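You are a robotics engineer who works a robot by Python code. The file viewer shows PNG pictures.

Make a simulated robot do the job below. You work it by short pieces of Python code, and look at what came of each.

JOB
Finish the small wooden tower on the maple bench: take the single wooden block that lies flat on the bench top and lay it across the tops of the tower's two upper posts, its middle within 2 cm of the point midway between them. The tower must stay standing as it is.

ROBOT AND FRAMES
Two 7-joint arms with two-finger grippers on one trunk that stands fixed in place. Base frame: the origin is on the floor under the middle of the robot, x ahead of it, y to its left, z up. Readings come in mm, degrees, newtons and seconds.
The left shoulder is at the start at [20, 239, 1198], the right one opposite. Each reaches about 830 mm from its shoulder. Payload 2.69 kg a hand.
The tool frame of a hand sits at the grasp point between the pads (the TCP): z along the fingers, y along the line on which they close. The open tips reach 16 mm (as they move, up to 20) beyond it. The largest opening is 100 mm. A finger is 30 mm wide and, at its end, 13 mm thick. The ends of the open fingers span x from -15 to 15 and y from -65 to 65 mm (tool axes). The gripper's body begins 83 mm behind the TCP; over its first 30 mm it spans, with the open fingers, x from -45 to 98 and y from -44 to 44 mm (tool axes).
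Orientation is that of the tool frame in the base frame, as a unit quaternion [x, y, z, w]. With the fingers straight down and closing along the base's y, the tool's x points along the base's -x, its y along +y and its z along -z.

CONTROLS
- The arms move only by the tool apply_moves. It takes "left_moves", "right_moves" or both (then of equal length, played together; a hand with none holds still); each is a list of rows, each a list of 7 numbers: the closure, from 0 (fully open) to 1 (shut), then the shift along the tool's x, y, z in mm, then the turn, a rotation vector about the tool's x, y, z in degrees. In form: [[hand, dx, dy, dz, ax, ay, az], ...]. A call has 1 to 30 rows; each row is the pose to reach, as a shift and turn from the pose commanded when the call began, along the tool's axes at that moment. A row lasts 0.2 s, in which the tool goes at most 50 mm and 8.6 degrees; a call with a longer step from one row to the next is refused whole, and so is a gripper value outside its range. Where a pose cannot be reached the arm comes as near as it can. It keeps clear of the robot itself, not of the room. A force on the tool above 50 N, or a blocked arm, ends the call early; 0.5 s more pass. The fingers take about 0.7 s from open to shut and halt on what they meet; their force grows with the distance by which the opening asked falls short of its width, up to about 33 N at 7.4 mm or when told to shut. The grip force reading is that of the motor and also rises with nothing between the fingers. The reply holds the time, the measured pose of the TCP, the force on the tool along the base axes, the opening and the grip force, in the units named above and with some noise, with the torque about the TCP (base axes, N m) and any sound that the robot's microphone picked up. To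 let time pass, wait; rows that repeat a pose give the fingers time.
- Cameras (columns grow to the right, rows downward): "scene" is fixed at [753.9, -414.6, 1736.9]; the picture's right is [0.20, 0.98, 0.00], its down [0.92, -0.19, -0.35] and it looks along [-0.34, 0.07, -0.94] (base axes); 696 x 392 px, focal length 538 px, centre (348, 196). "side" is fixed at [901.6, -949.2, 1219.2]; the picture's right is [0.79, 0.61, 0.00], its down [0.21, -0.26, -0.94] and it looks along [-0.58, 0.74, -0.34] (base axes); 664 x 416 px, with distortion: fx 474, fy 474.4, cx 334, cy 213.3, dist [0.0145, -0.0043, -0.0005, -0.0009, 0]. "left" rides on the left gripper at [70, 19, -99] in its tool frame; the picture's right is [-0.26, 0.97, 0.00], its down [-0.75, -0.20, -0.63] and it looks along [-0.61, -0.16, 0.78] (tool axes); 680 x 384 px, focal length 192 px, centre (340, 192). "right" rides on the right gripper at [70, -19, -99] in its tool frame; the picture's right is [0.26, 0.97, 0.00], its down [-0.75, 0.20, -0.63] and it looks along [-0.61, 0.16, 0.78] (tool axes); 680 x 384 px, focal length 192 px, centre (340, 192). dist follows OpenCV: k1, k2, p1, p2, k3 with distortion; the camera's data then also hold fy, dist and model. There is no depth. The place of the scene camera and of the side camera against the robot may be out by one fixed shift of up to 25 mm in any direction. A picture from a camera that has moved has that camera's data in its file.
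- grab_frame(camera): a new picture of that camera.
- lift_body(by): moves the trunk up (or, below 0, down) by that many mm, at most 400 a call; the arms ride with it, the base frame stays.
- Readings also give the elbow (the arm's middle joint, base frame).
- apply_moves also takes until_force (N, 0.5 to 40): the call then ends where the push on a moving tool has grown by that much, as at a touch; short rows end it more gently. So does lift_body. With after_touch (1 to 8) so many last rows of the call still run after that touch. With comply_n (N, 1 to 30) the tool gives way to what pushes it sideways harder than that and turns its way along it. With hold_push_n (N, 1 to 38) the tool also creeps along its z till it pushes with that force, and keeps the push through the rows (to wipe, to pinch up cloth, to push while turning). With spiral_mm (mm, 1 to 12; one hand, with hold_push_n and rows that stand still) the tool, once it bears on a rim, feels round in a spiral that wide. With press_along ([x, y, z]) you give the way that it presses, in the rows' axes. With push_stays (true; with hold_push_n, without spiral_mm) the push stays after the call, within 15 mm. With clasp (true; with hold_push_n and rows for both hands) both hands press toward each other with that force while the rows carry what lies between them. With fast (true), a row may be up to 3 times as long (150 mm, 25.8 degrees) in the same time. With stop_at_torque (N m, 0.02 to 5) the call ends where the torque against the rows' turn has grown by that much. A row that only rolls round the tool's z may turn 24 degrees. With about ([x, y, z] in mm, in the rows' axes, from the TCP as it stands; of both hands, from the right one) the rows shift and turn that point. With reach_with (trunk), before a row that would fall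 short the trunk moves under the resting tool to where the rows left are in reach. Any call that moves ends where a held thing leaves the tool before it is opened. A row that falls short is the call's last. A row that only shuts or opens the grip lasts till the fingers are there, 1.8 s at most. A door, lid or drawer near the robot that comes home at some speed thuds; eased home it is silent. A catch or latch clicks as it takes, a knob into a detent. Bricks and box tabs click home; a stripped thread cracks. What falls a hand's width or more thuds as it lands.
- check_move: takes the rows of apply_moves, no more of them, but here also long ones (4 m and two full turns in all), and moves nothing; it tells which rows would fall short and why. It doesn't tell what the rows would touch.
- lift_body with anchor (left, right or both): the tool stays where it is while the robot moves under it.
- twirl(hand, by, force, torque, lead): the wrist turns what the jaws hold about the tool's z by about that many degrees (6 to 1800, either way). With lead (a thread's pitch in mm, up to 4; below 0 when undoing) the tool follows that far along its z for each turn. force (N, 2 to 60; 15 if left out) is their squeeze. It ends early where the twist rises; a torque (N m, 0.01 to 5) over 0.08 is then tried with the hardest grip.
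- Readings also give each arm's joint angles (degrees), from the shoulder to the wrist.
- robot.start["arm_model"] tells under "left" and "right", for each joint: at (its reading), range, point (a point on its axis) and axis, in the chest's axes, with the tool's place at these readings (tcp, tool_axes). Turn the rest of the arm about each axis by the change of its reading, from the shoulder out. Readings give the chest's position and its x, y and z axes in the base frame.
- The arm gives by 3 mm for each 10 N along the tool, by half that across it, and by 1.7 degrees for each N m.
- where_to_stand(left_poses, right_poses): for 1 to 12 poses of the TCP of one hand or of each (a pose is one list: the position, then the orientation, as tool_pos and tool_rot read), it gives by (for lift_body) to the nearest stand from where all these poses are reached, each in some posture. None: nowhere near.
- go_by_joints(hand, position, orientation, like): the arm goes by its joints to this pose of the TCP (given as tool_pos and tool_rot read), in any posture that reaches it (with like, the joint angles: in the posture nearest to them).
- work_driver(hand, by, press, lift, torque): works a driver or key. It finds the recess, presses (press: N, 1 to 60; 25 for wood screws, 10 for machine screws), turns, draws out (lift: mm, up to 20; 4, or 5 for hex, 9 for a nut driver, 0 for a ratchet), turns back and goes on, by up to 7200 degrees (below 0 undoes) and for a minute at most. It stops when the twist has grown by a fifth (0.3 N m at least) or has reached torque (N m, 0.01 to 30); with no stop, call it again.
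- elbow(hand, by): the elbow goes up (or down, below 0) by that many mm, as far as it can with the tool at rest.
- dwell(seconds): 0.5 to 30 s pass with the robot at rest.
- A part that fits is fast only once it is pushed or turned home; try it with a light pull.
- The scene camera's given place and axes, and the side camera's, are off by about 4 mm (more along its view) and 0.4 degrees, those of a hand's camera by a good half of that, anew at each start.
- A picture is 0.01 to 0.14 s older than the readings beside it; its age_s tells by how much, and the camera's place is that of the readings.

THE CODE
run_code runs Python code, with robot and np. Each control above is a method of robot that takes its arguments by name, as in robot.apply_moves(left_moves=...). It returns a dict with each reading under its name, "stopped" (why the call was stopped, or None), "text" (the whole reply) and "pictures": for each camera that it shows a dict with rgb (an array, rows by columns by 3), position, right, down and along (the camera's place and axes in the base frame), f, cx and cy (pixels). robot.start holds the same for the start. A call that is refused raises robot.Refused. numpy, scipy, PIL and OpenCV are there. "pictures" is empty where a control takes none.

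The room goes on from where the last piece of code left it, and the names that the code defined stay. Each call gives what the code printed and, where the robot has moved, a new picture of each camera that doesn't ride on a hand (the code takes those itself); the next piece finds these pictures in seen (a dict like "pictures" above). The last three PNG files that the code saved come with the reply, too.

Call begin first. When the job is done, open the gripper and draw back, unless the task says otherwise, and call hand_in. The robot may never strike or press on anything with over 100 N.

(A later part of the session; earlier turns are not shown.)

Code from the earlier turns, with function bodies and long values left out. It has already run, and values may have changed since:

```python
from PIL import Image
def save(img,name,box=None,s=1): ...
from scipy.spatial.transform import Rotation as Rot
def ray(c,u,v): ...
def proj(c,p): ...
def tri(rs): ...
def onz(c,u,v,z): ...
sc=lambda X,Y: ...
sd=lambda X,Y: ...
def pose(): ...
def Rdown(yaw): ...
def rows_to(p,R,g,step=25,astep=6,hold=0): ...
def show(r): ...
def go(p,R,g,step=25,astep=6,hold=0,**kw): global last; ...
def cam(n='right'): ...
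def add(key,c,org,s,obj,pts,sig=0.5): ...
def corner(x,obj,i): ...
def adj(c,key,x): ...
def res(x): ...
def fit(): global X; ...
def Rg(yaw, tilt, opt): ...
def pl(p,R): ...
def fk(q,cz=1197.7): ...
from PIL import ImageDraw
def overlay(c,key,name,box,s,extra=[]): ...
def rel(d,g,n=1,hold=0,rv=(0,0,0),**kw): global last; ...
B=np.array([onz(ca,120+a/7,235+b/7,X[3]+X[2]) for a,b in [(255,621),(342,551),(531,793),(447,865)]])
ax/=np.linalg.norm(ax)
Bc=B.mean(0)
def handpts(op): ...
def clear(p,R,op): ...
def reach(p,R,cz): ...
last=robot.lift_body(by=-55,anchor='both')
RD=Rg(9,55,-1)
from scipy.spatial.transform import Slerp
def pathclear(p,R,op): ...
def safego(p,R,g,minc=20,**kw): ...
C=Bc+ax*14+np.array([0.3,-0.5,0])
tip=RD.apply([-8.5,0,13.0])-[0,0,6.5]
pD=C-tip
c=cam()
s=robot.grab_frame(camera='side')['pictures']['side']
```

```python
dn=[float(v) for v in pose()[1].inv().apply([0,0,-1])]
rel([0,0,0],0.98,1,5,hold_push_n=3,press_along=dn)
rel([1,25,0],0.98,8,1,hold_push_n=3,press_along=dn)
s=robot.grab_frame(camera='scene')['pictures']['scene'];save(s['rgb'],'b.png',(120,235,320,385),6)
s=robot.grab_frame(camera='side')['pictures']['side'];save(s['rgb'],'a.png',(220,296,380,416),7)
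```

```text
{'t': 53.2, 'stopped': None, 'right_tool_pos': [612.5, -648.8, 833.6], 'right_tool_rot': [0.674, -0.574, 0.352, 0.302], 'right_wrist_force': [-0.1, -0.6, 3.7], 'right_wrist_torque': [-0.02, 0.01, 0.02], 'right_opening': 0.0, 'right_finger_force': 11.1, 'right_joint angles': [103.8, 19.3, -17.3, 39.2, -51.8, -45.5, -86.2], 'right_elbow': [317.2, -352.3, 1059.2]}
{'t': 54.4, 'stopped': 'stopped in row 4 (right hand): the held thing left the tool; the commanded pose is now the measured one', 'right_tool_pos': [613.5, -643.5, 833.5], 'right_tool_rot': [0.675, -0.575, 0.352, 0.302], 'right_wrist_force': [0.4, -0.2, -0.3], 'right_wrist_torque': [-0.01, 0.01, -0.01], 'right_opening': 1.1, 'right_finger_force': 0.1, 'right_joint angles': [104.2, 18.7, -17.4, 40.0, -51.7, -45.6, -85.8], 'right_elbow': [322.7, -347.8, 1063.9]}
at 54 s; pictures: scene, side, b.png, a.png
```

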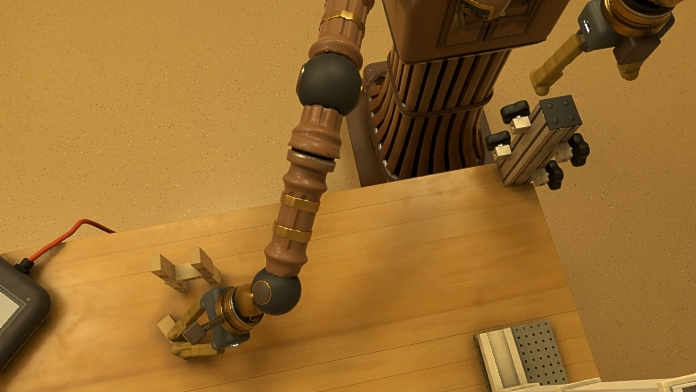

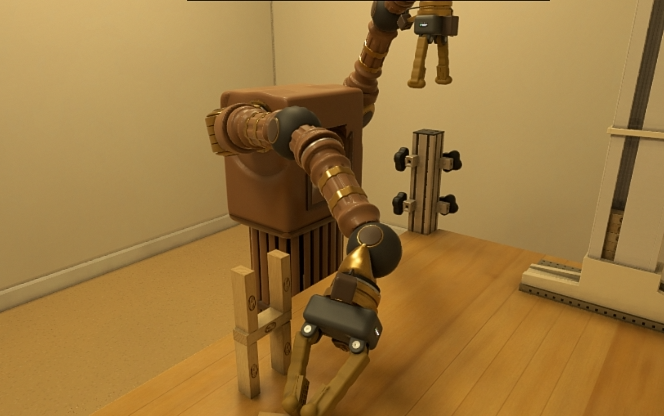

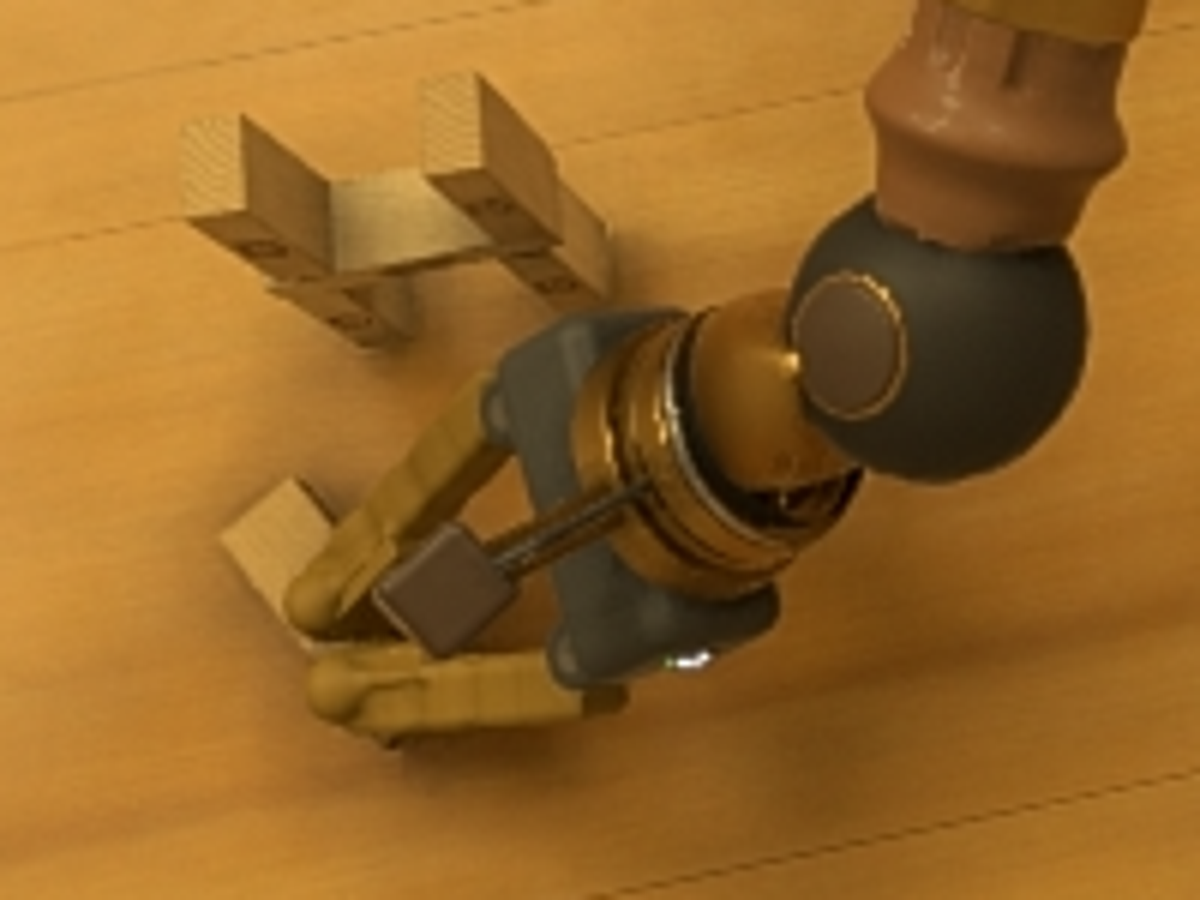

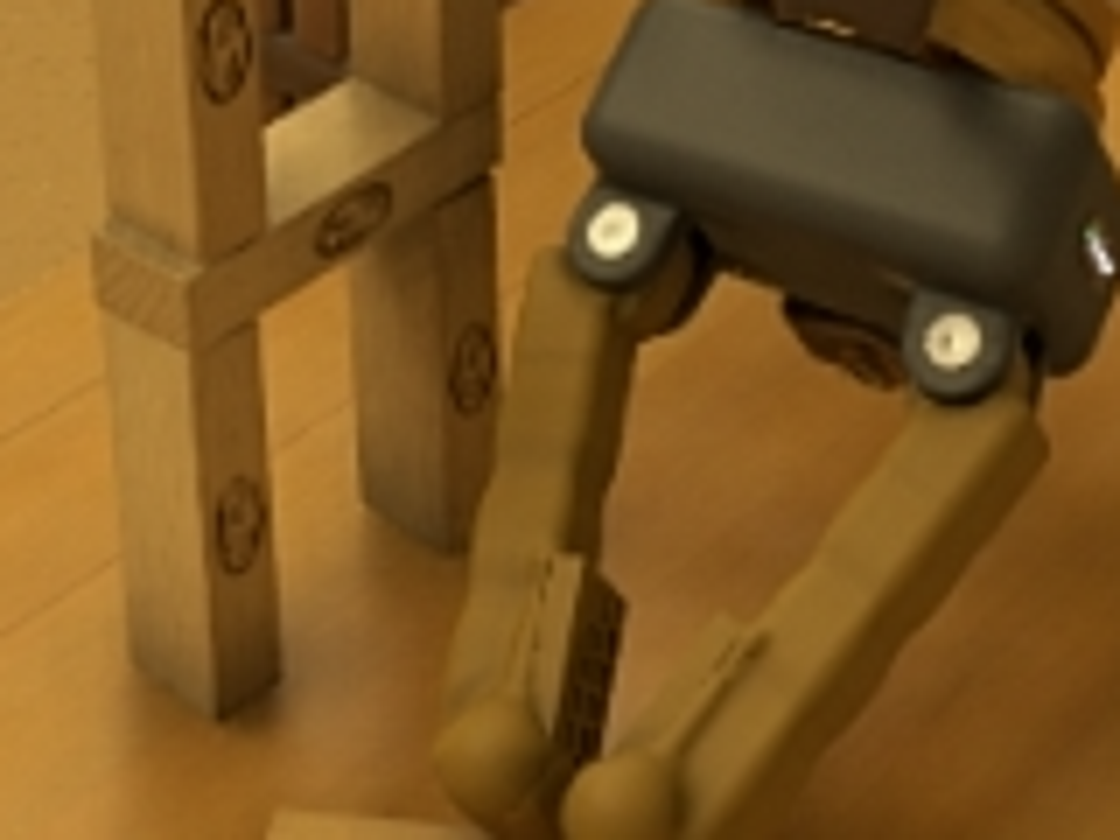

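```python
rel([0,0,6],0.98,2,1)
rel([0,-7,0],0.92,2,3)
rel([0,0,-10],0.92,10,0,until_force=3)
assert last['stopped'] and last['right_tool_pos'][2]>830
dn=[float(v) for v in pose()[1].inv().apply([0,0,-1])]
rel([0,0,0],0.92,1,6,hold_push_n=7,press_along=dn)
rel([1,20,0],0.92,10,1,hold_push_n=7,press_along=dn)
s=robot.grab_frame(camera='scene')['pictures']['scene'];save(s['rgb'],'b.png',(120,235,320,385),6)
s=robot.grab_frame(camera='side')['pictures']['side'];save(s['rgb'],'a.png',(220,296,380,416),7)
```

```text
{'t': 55.4, 'stopped': None, 'right_tool_pos': [611.1, -644.8, 839.3], 'right_tool_rot': [0.674, -0.575, 0.351, 0.302], 'right_wrist_force': [0.7, 0.1, -0.6], 'right_wrist_torque': [-0.02, 0.02, 0.03], 'right_opening': 1.1, 'right_finger_force': 0.0, 'right_joint angles': [105.3, 18.6, -17.7, 41.1, -51.9, -45.4, -85.9], 'right_elbow': [317.8, -351.7, 1068.9]}
{'t': 56.5, 'stopped': None, 'right_tool_pos': [610.4, -652.2, 840.2], 'right_tool_rot': [0.674, -0.573, 0.353, 0.303], 'right_wrist_force': [0.0, -1.0, -0.4], 'right_wrist_torque': [-0.01, -0.01, 0.0], 'right_opening': 8.5, 'right_finger_force': 0.1, 'right_joint angles': [104.6, 19.5, -17.6, 39.6, -51.8, -45.2, -86.7], 'right_elbow': [314.2, -353.9, 1066.0]}
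{'t': 58.9, 'stopped': "stopped in row 10 (right hand): the force on the tool changed by as much as was asked; the commanded pose now lies on the row's line, as far along as the tool got", 'right_tool_pos': [611.6, -651.5, 835.5], 'right_tool_rot': [0.674, -0.573, 0.353, 0.303], 'right_wrist_force': [0.4, -1.3, 0.6], 'right_wrist_torque': [0.0, -0.05, 0.05], 'right_opening': 8.5, 'right_finger_force': 0.1, 'right_joint angles': [103.8, 19.4, -17.6, 39.1, -51.7, -45.1, -86.4], 'right_elbow': [321.5, -354.0, 1059.7]}
{'t': 60.5, 'stopped': None, 'right_tool_pos': [611.6, -651.3, 835.1], 'right_tool_rot': [0.674, -0.572, 0.355, 0.303], 'right_wrist_force': [-0.4, -0.7, 6.2], 'right_wrist_torque': [-0.02, 0.02, 0.0], 'right_opening': 8.5, 'right_finger_force': 0.1, 'right_joint angles': [103.5, 19.3, -17.8, 39.0, -51.8, -45.0, -86.0], 'right_elbow': [319.4, -354.3, 1061.1]}
{'t': 63.0, 'stopped': None, 'right_tool_pos': [613.1, -632.9, 834.0], 'right_tool_rot': [0.672, -0.573, 0.357, 0.304], 'right_wrist_force': [-1.0, -2.4, 7.3], 'right_wrist_torque': [-0.07, -0.06, -0.04], 'right_opening': 8.5, 'right_finger_force': 0.0, 'right_joint angles': [105.3, 16.6, -19.1, 43.6, -52.4, -44.5, -82.5], 'right_elbow': [322.9, -342.7, 1069.6]}
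at 63 s; pictures: scene, side, b.png, a.png
```

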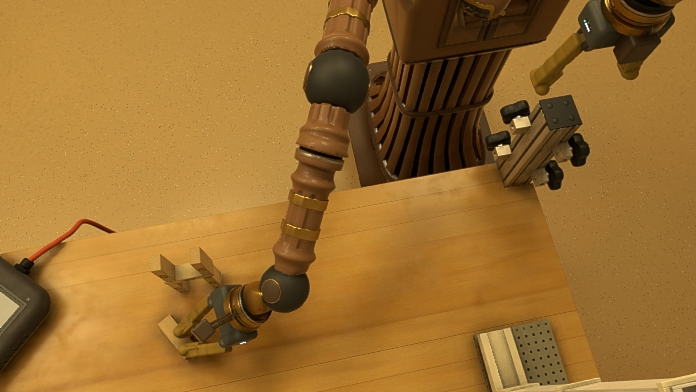

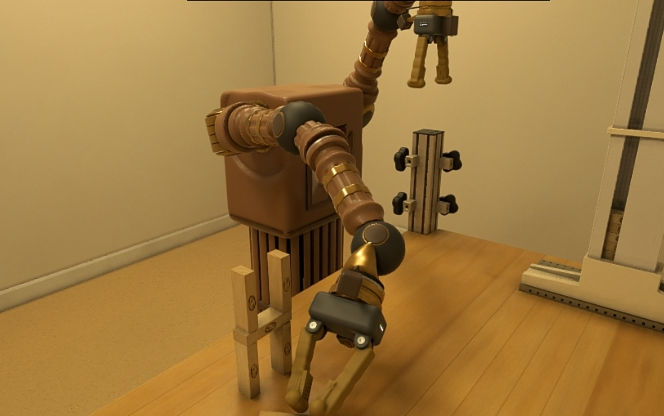

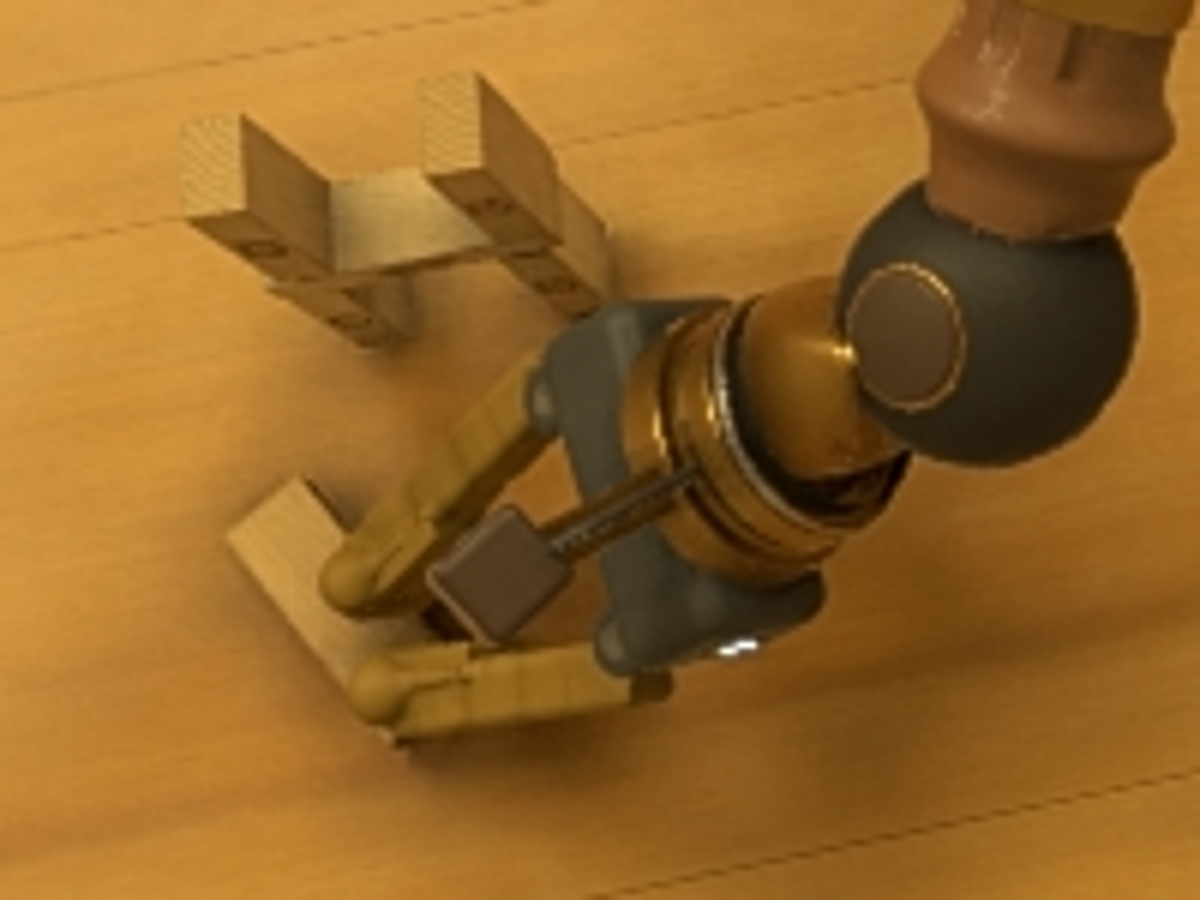

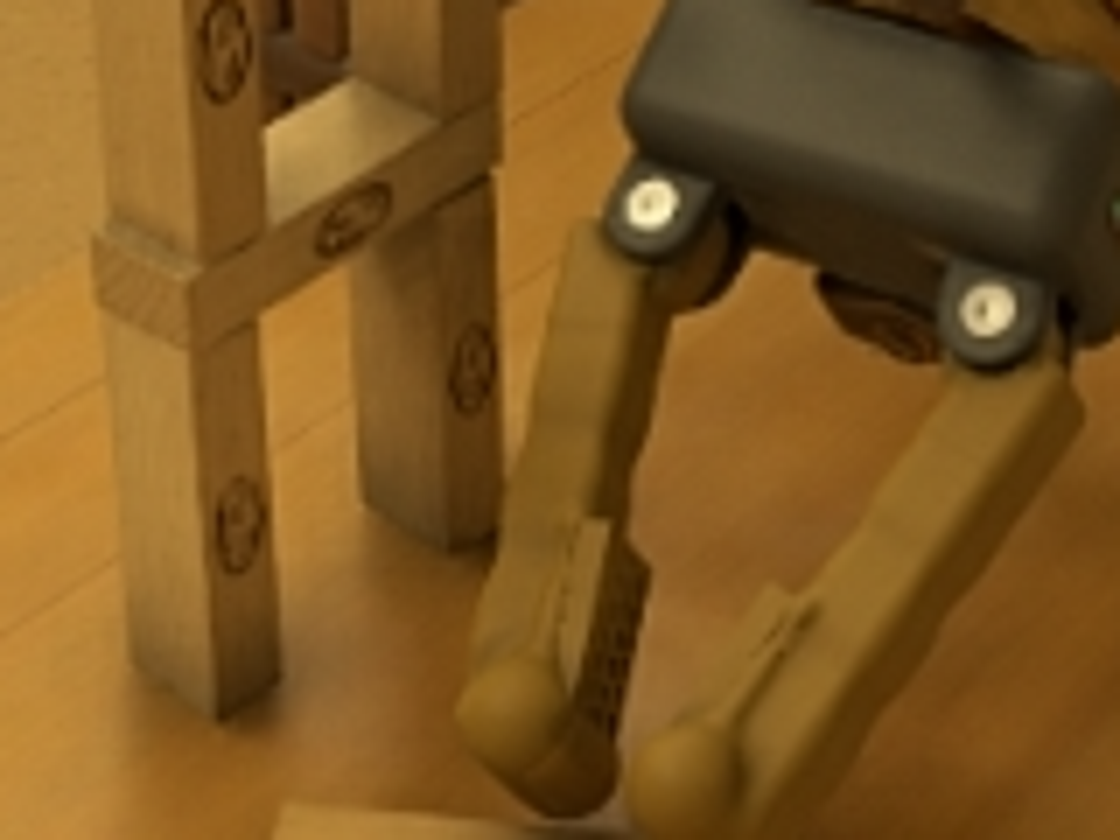

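```python
rel([0,0,16],0.92,4,1)
last=robot.lift_body(by=-40,anchor='both');show(last);print(last['left_tool_pos'],last['left_joint angles'],last['chest position'])
cz=last['chest position'][2]
s=robot.grab_frame(camera='scene')['pictures']['scene'];save(s['rgb'],'b.png',(120,235,320,385),6)
for yaw in (6,8,10,12):
  for t in (55,58,61):
    R=Rg(yaw,t,-1)
    f=np.array([588,-695,814-5+7.])  # centre of the lower tip sphere of the -x finger
    p=f-R.apply([-8.5,23,13.])
    print(yaw,t,p.round(0),'reach',reach(p,R,cz),'clear',clear(p,R,32),robot.check_move(right_moves=rows_to(p,R,0.68))['text'][:80])
```

```text
{'t': 64.4, 'stopped': None, 'right_tool_pos': [612.0, -631.0, 845.9], 'right_tool_rot': [0.674, -0.574, 0.353, 0.303], 'right_wrist_force': [1.1, 0.3, 0.8], 'right_wrist_torque': [0.0, 0.03, 0.01], 'right_opening': 8.5, 'right_finger_force': 0.0, 'right_joint angles': [107.5, 16.4, -19.1, 45.1, -52.3, -44.9, -83.6], 'right_elbow': [319.9, -339.5, 1082.3]}
{'t': 65.6, 'stopped': None, 'right_tool_pos': [611.7, -631.0, 846.4], 'right_tool_rot': [0.674, -0.573, 0.353, 0.303], 'right_wrist_force': [1.6, -0.3, 0.6], 'right_wrist_torque': [0.02, 0.02, -0.03], 'right_opening': 8.5, 'right_finger_force': 0.0, 'right_joint angles': [112.2, 16.6, -18.8, 46.3, -52.3, -46.8, -86.9], 'right_elbow': [311.5, -340.1, 1068.2]}
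[427.5, -32.8, 1137.6] [150.6, -14.0, 42.6, 41.9, -11.4, -106.4, 40.1] [16.9, -0.4, 978.1]
6 55 [ 610. -687.  830.] reach 626.2 clear (np.float64(22.5), np.float64(6.7)) right hand would fall short: row 2, 3 (row 2: the arm is stretched; short by 5.0
6 58 [ 610. -686.  830.] reach 623.2 clear (np.float64(22.5), np.float64(6.8)) right hand would fall short: row 3 (row 3: the arm is stretched; short by 20.0 m
6 61 [ 610. -685.  830.] reach 620.6 clear (np.float64(22.2), np.float64(6.9)) right hand would fall short: row 3 (row 3: the arm is stretched; short by 16.0 m
8 55 [ 610. -686.  830.] reach 620.8 clear (np.float64(17.9), np.float64(6.7)) right hand would fall short: row 3 (row 3: the arm is stretched; short by 16.0 m
8 58 [ 610. -685.  830.] reach 617.5 clear (np.float64(18.3), np.float64(6.8)) right hand would fall short: row 3 (row 3: the arm is stretched; short by 10.0 m
8 61 [ 610. -685.  830.] reach 614.7 clear (np.float64(17.8), np.float64(6.9)) right hand would fall short: row 3 (row 3: the arm is stretched; short by 5.0 mm
10 55 [ 610. -685.  830.] reach 615.4 clear (np.float64(13.3), np.float64(6.7)) right hand would fall short: row 3 (row 3: the arm is stretched; short by 8.0 mm
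10 58 [ 610. -685.  830.] reach 611.9 clear (np.float64(14.2), np.float64(6.8)) every row is in reach
10 61 [ 609. -684.  830.] reach 608.9 clear (np.float64(13.5), np.float64(6.9)) every row is in reach
12 55 [ 609. -685.  830.] reach 610.1 clear (np.float64(8.8), np.float64(6.7)) every row is in reach
12 58 [ 609. -684.  830.] reach 606.4 clear (np.float64(9.8), np.float64(6.8)) every row is in reach
12 61 [ 609. -683.  830.] reach 603.3 clear (np.float64(9.3), np.float64(6.9)) every row is in reach
at 66 s; pictures: scene, side, b.png
```

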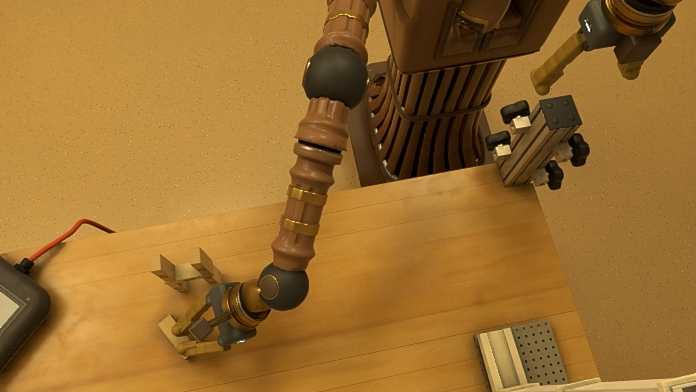

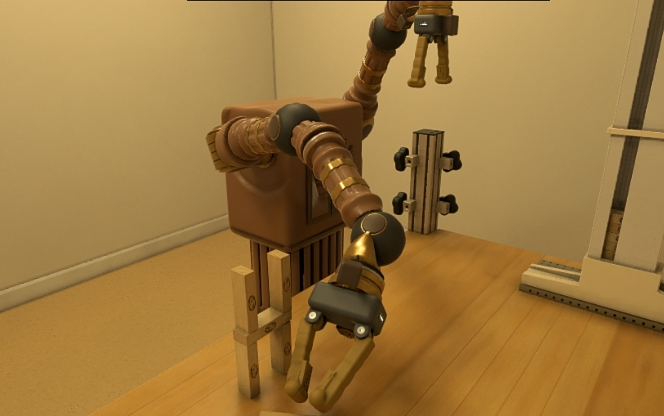

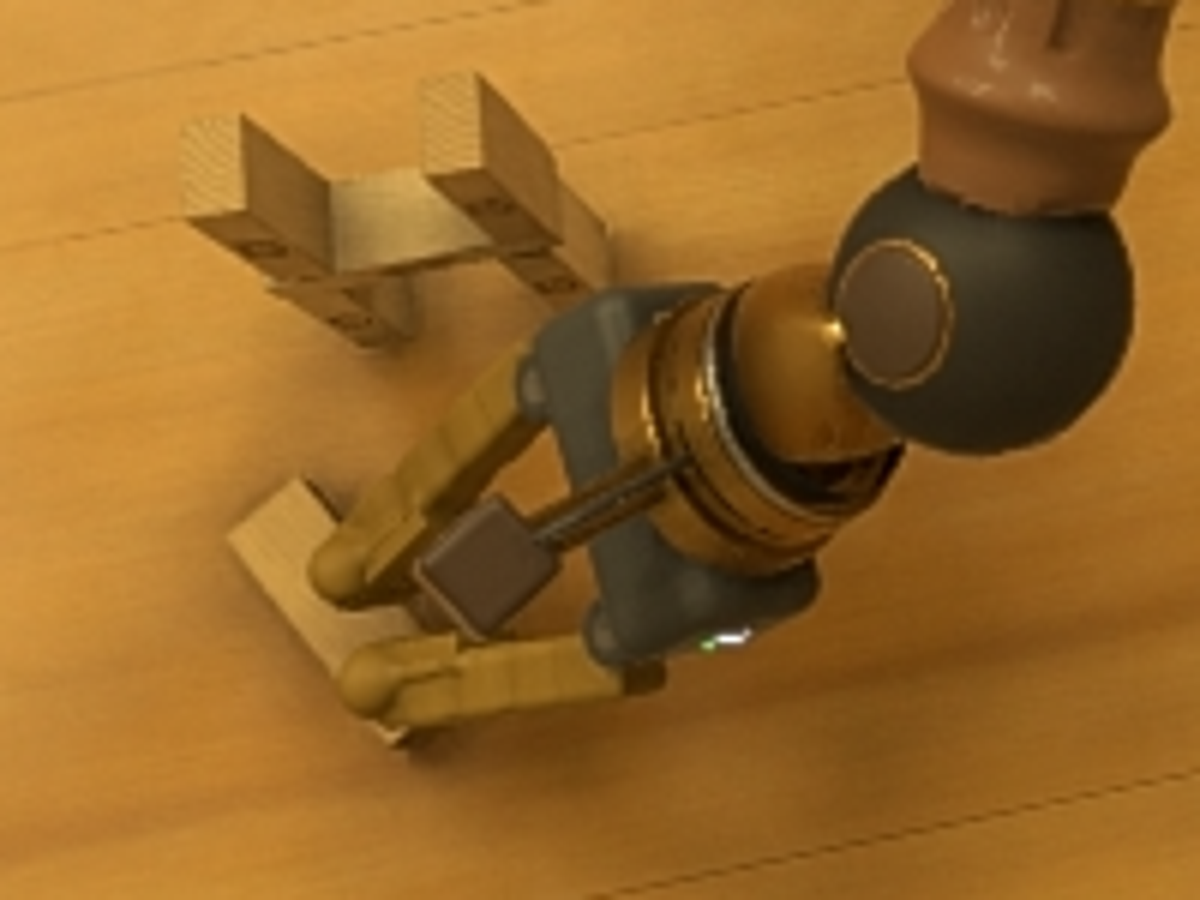

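```python
def ovhand(name,key,box,s,pts):
    c=robot.grab_frame(camera=key)['pictures'][key];ca=adj(c,key,X)
    im=Image.fromarray(c['rgb'].astype(np.uint8)).crop(box);im=im.resize((im.width*s,im.height*s),Image.BICUBIC);d=ImageDraw.Draw(im)
    p,R=pose()
    for col,pp in pts:
        for q in pp:
            u=(proj(ca,R.apply(q)+p)-box[:2])*s;d.ellipse([u[0]-2,u[1]-2,u[0]+2,u[1]+2],fill=col)
    im.save(name)
body=[[x,y,z] for x in (-22,22) for y in (-44,44) for z in np.linspace(-83,-125,8)]
cyl=[[36*np.cos(a),36*np.sin(a),z] for a in np.linspace(0,6.28,30) for z in (-135,-205)]
tips=[[x,y,13] for x in (-8.5,8.5) for y in (-11,11)]
pts=[((255,0,0),body),((0,255,0),cyl),((0,255,255),tips)]
ovhand('a.png','scene',(130,240,320,380),6,pts);ovhand('b.png','side',(260,200,430,416),5,pts)
ca=adj(s,'scene',X)
B2=np.array([onz(ca,120+a/6,235+b/6,X[3]+X[2]) for a,b in [(227,538),(300,477),(392,745)]]);print(B2.round(1))
```

```text
[[ 577.3 -689.5  813.7]
 [ 564.7 -668.6  813.7]
 [ 640.8 -650.4  813.7]]
at 66 s; pictures: a.png, b.png
```

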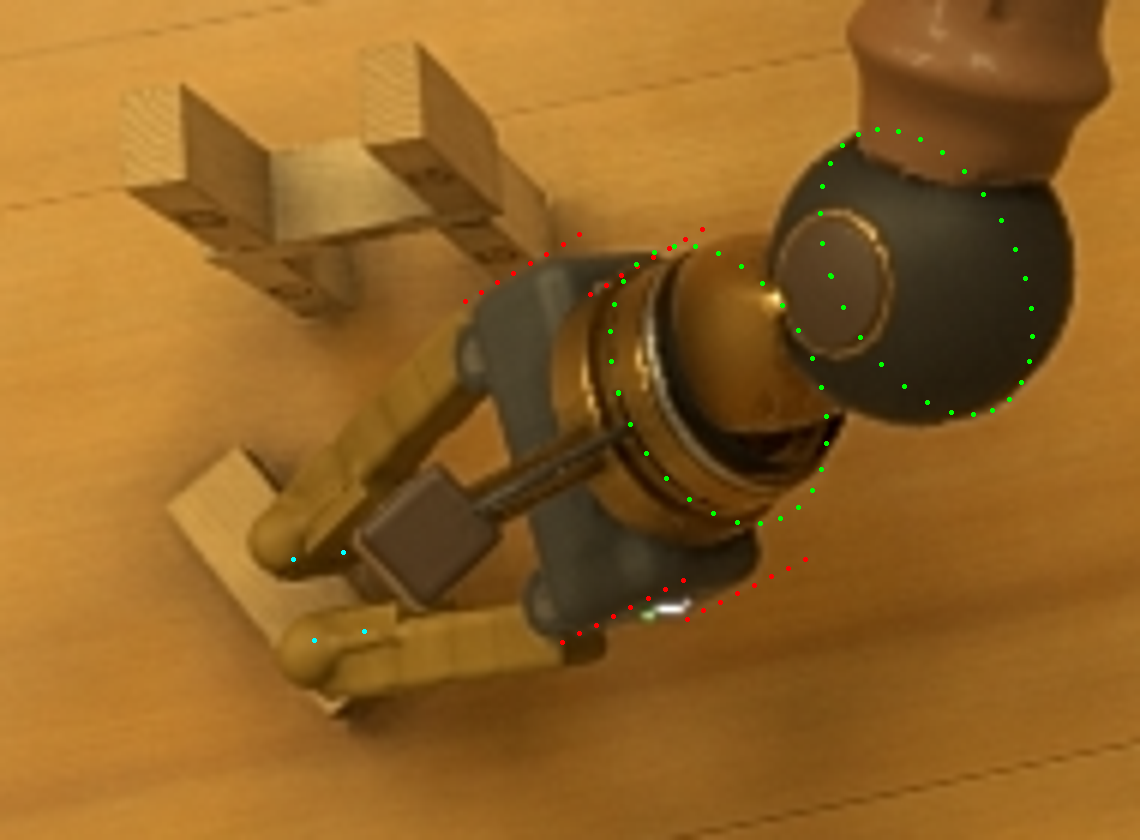

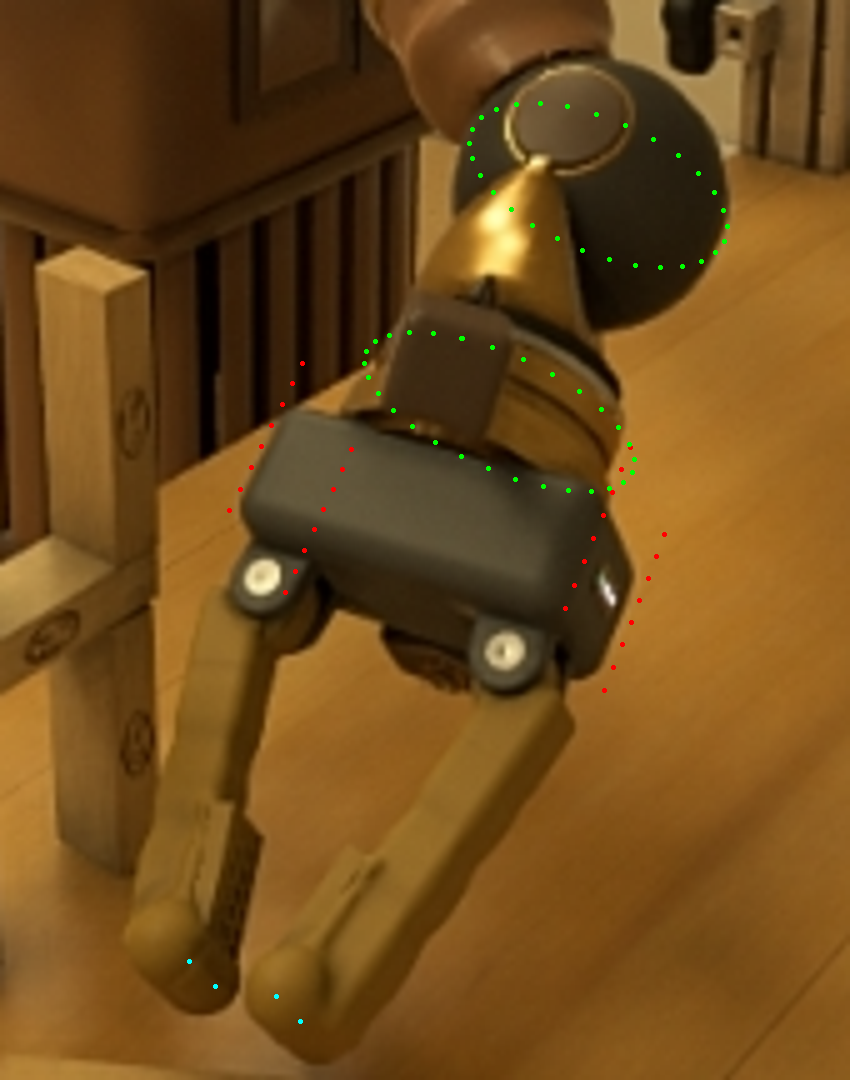

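```python
def handpts(op):
    pts=[]
    for z in np.linspace(-83,20,12):
        w=np.interp(z,[-83,20],[45,op/2+20])
        pts+=[[x,y,z] for x in (-15,0,15) for y in (-w,w)]
    pts+=[[x,y,z] for x in np.linspace(-25,25,6) for y in np.linspace(-44,44,9) for z in (-83,-95,-105,-116)]
    pts+=[[x,y,z] for x in np.linspace(-45,98,14) for y in np.linspace(-35,25,5) for z in (-83,-100,-120)]
    pts+=[[38*np.cos(a),38*np.sin(a),z] for a in np.linspace(0,6.28,24) for z in np.linspace(-120,-245,14)]
    return np.array(pts)
RH=Rg(10.5,60,-1)
pH=np.array([613.5,-683,829.])
print(reach(pH,RH,cz),clear(pH,RH,20))
safego([614,-650,846],RH,0.80,step=6,astep=1.5,hold=2,minc=15)
safego(pH+[0,0,15],RH,0.80,step=4,hold=3,minc=15)
ovhand('a.png','scene',(130,240,320,380),6,[])
c=cam();overlay(c,'h','b.png',(240,100,640,384),3,extra=list(B2))
```

```text
611.8 (np.float64(18.7), np.float64(6.0))
clear [23.8 22.6] every row is in reach
{'t': 67.0, 'stopped': None, 'right_tool_pos': [614.2, -649.4, 846.8], 'right_tool_rot': [0.666, -0.554, 0.388, 0.316], 'right_wrist_force': [-0.1, -0.1, -0.3], 'right_wrist_torque': [0.0, -0.02, 0.01], 'right_opening': 19.7, 'right_finger_force': 0.0, 'right_joint angles': [110.3, 16.3, -22.4, 46.1, -55.1, -42.7, -82.9], 'right_elbow': [318.8, -341.9, 1060.4]}
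clear [18.6 21. ] every row is in reach
{'t': 69.6, 'stopped': None, 'right_tool_pos': [614.8, -684.7, 842.9], 'right_tool_rot': [0.667, -0.557, 0.376, 0.322], 'right_wrist_force': [-0.1, 0.2, -0.4], 'right_wrist_torque': [-0.01, 0.01, 0.02], 'right_opening': 19.7, 'right_finger_force': 0.1, 'right_joint angles': [104.0, 22.4, -18.1, 31.9, -52.0, -46.5, -92.8], 'right_elbow': [314.3, -369.6, 1023.3]}
at 70 s; pictures: scene, side, a.png, b.png
```

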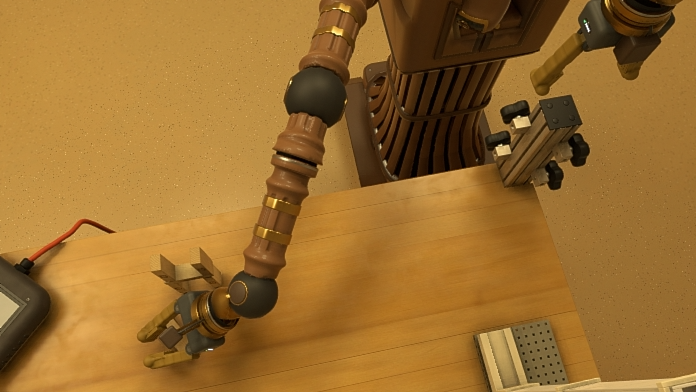

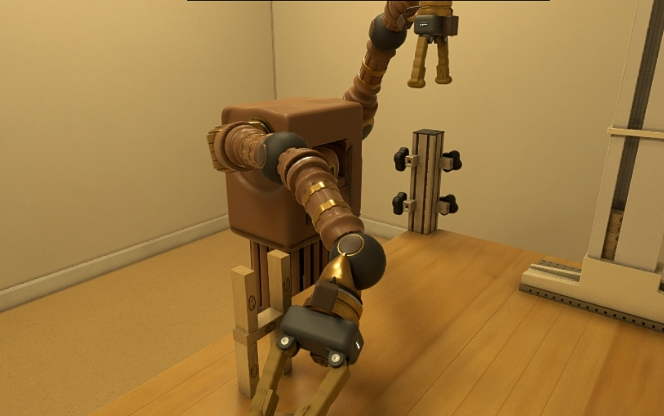

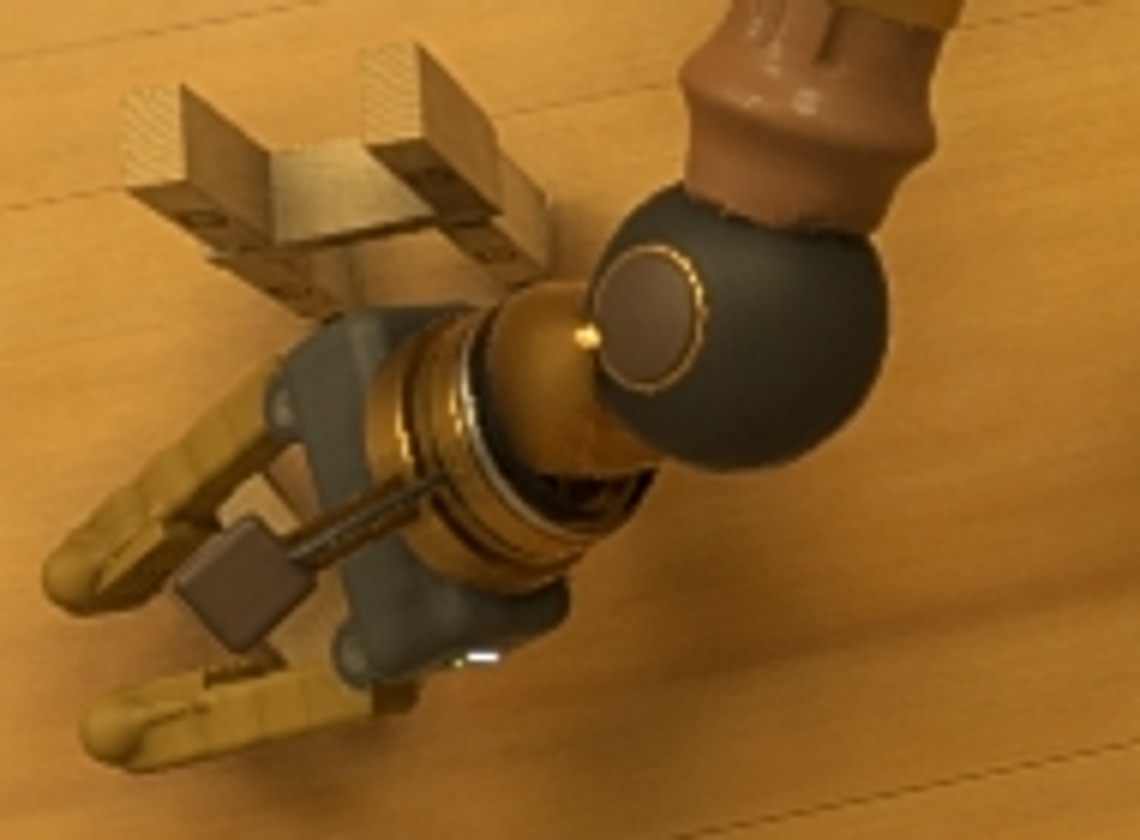

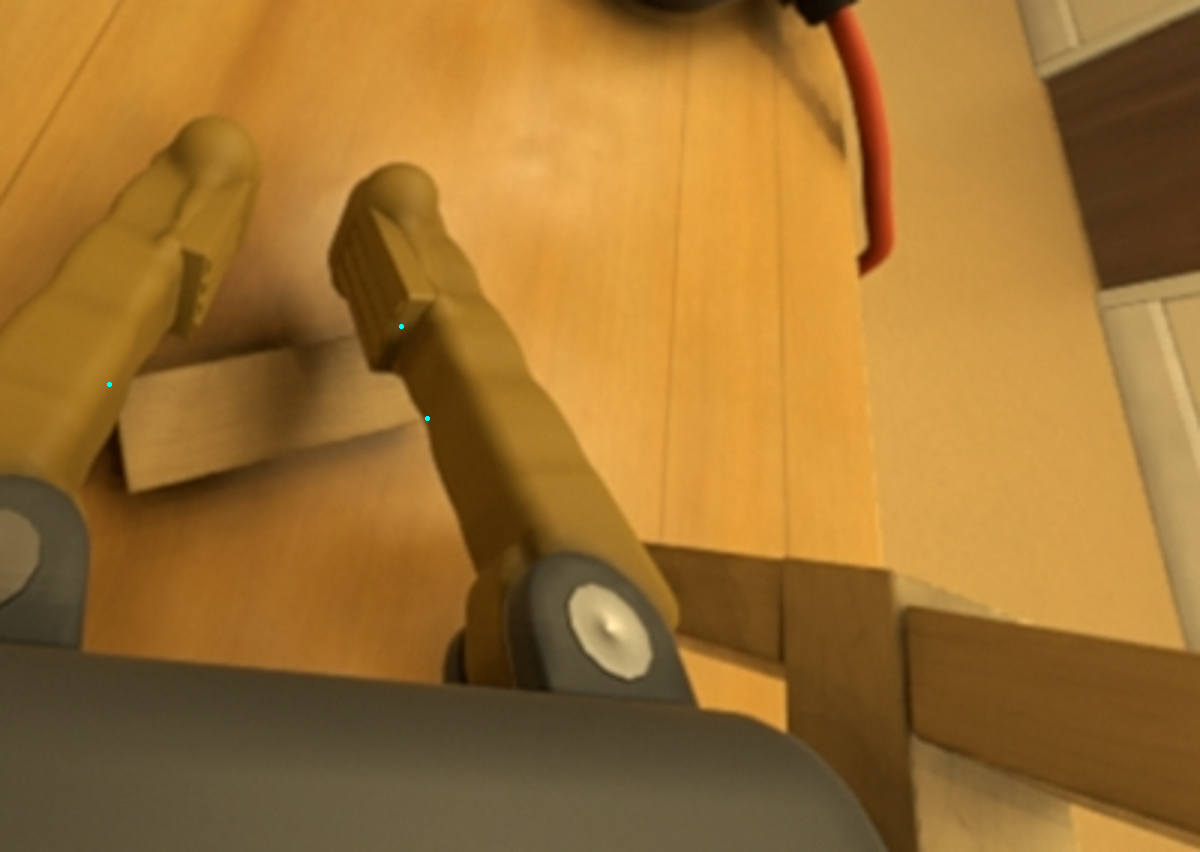

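```python
rel([-0.5,1.5,-16],0.80,10,1,until_force=4)
print(clear(*pose(),20))
rel([0,30,0],0.80,10,1,until_force=6)
ovhand('a.png','scene',(130,240,320,380),6,[])
c=cam();overlay(c,'h','b.png',(240,100,640,384),3,extra=list(B2))
```

```text
{'t': 72.2, 'stopped': None, 'right_tool_pos': [615.4, -683.7, 827.6], 'right_tool_rot': [0.665, -0.557, 0.377, 0.323], 'right_wrist_force': [0.3, 0.6, 0.2], 'right_wrist_torque': [-0.05, 0.01, -0.01], 'right_opening': 19.7, 'right_finger_force': 0.1, 'right_joint angles': [101.6, 22.3, -18.1, 30.5, -51.8, -46.4, -91.6], 'right_elbow': [312.4, -368.4, 1009.5]}
(np.float64(22.2), np.float64(4.2))
{'t': 74.7, 'stopped': None, 'right_tool_pos': [614.1, -654.0, 827.2], 'right_tool_rot': [0.666, -0.556, 0.381, 0.321], 'right_wrist_force': [0.8, -0.2, 1.1], 'right_wrist_torque': [0.0, 0.0, -0.05], 'right_opening': 19.7, 'right_finger_force': 0.0, 'right_joint angles': [106.9, 17.2, -21.9, 43.0, -54.1, -43.4, -83.4], 'right_elbow': [318.9, -344.3, 1039.7]}
at 75 s; pictures: scene, side, a.png, b.png
```

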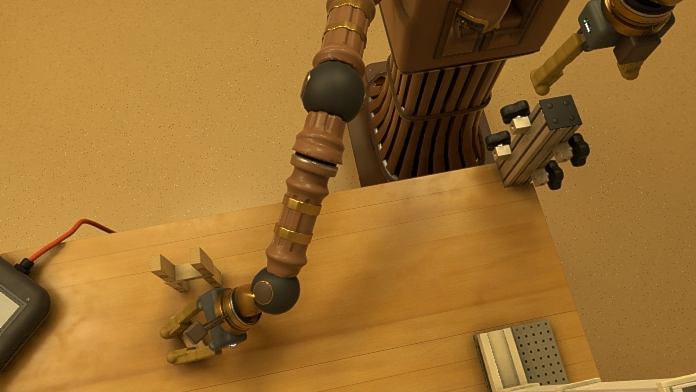

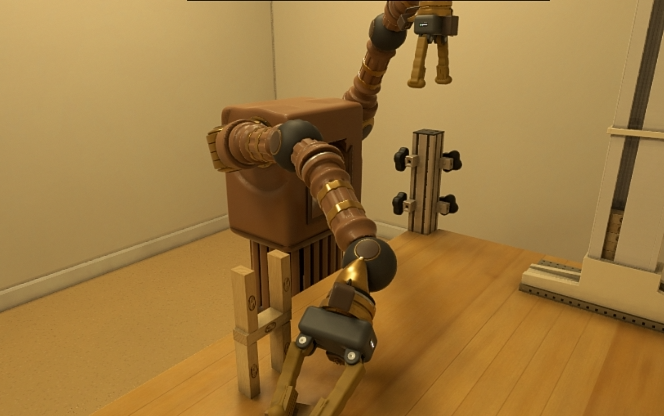

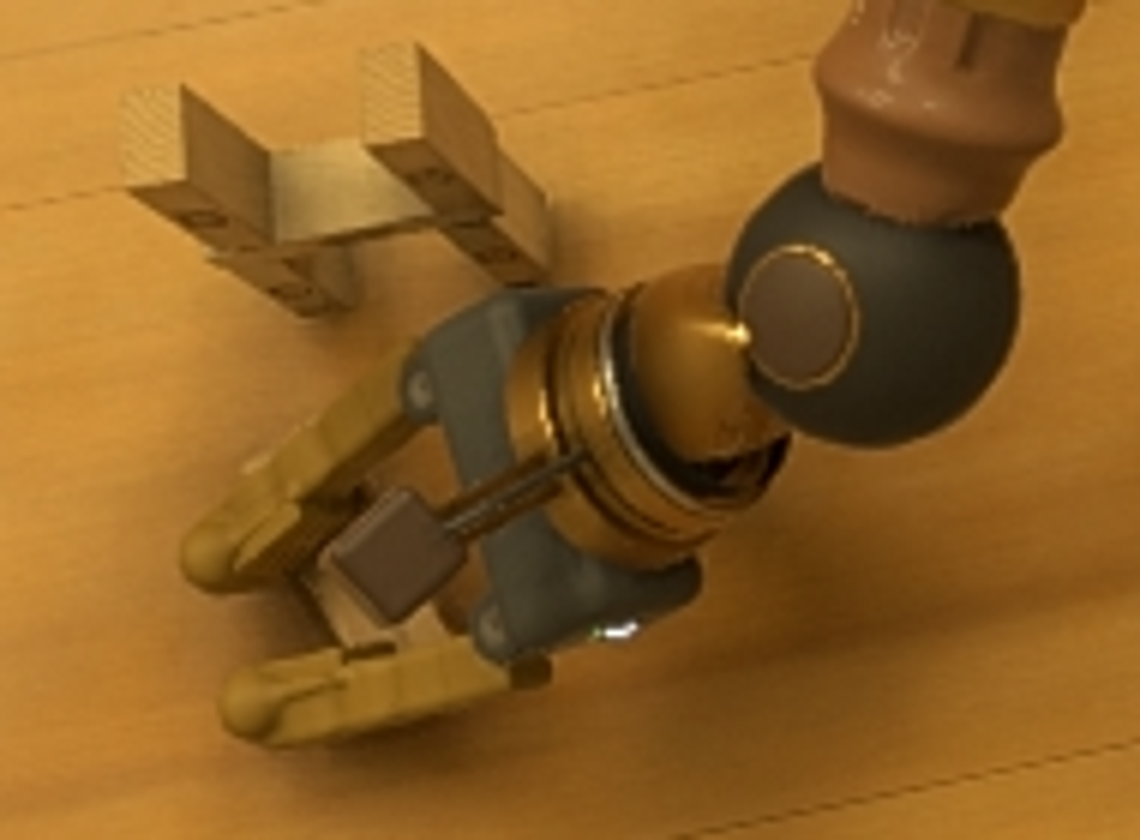

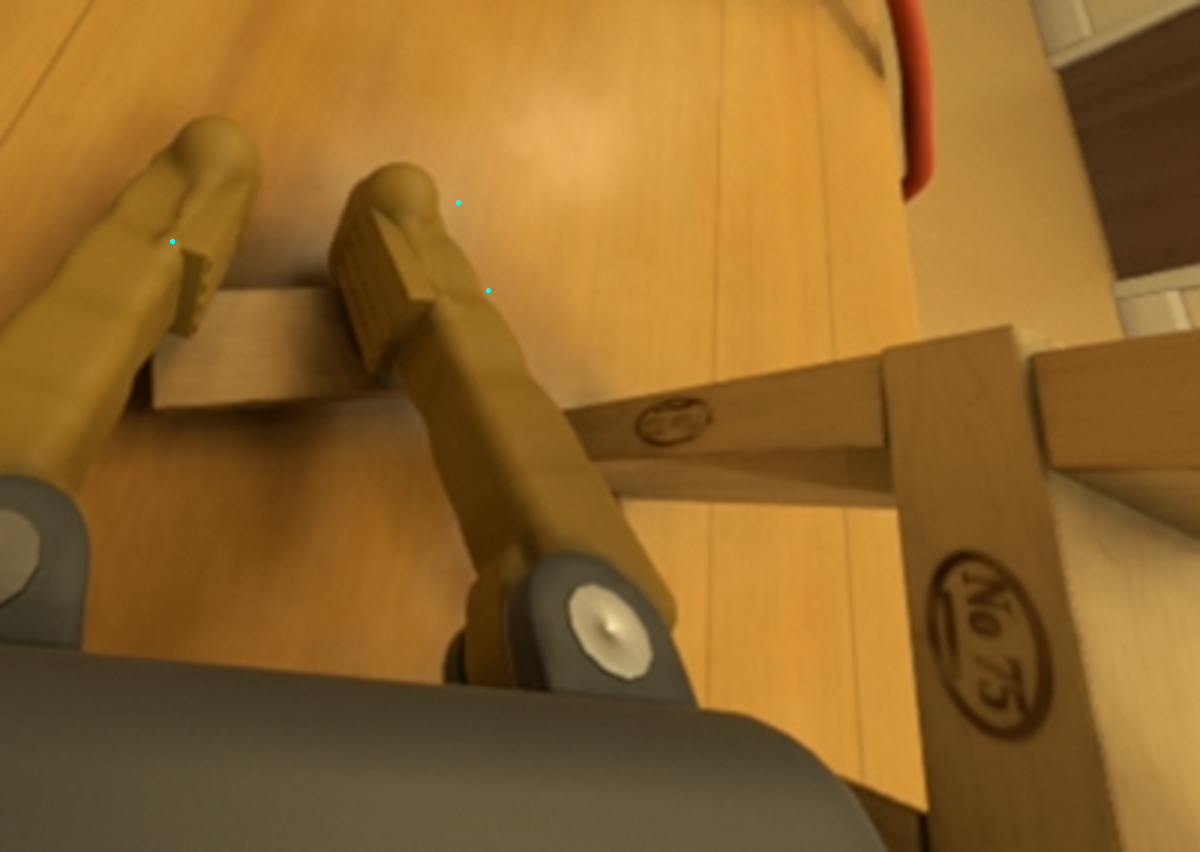

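```python
def blkfrom(c,org,s,corner_px,edge_px):
    ca=adj(c,'h',X);z=X[3]+X[2]
    a=onz(ca,org[0]+corner_px[0]/s,org[1]+corner_px[1]/s,z);b=onz(ca,org[0]+edge_px[0]/s,org[1]+edge_px[1]/s,z)
    e=(b-a)/np.linalg.norm(b-a);n=np.array([-e[1],e[0],0])
    print('far+y',a.round(1),'near+y',(a+e*74.8).round(1),'centre',(a+e*37.4+n*12).round(1),'ang',np.degrees(np.arctan2(-e[1],-e[0])).round(1))
blkfrom(c,(240,100),3,(155,408),(400,391))
rel([0,35,0],0.80,12,1,until_force=6)
ovhand('a.png','scene',(130,240,320,380),6,[])
c=cam();overlay(c,'h','b.png',(240,100,640,384),3)
```

```text
far+y [ 630.3 -614.9  813.7] near+y [ 561.6 -644.5  813.7] centre [ 600.7 -640.8  813.7] ang 23.3
{'t': 77.6, 'stopped': None, 'right_tool_pos': [612.1, -617.2, 826.3], 'right_tool_rot': [0.665, -0.557, 0.38, 0.321], 'right_wrist_force': [1.6, -0.1, 0.2], 'right_wrist_torque': [0.0, 0.01, 0.0], 'right_opening': 19.7, 'right_finger_force': 0.1, 'right_joint angles': [110.1, 11.8, -23.8, 51.5, -54.8, -42.7, -77.6], 'right_elbow': [322.7, -315.7, 1060.0]}
at 78 s; pictures: scene, side, a.png, b.png
```

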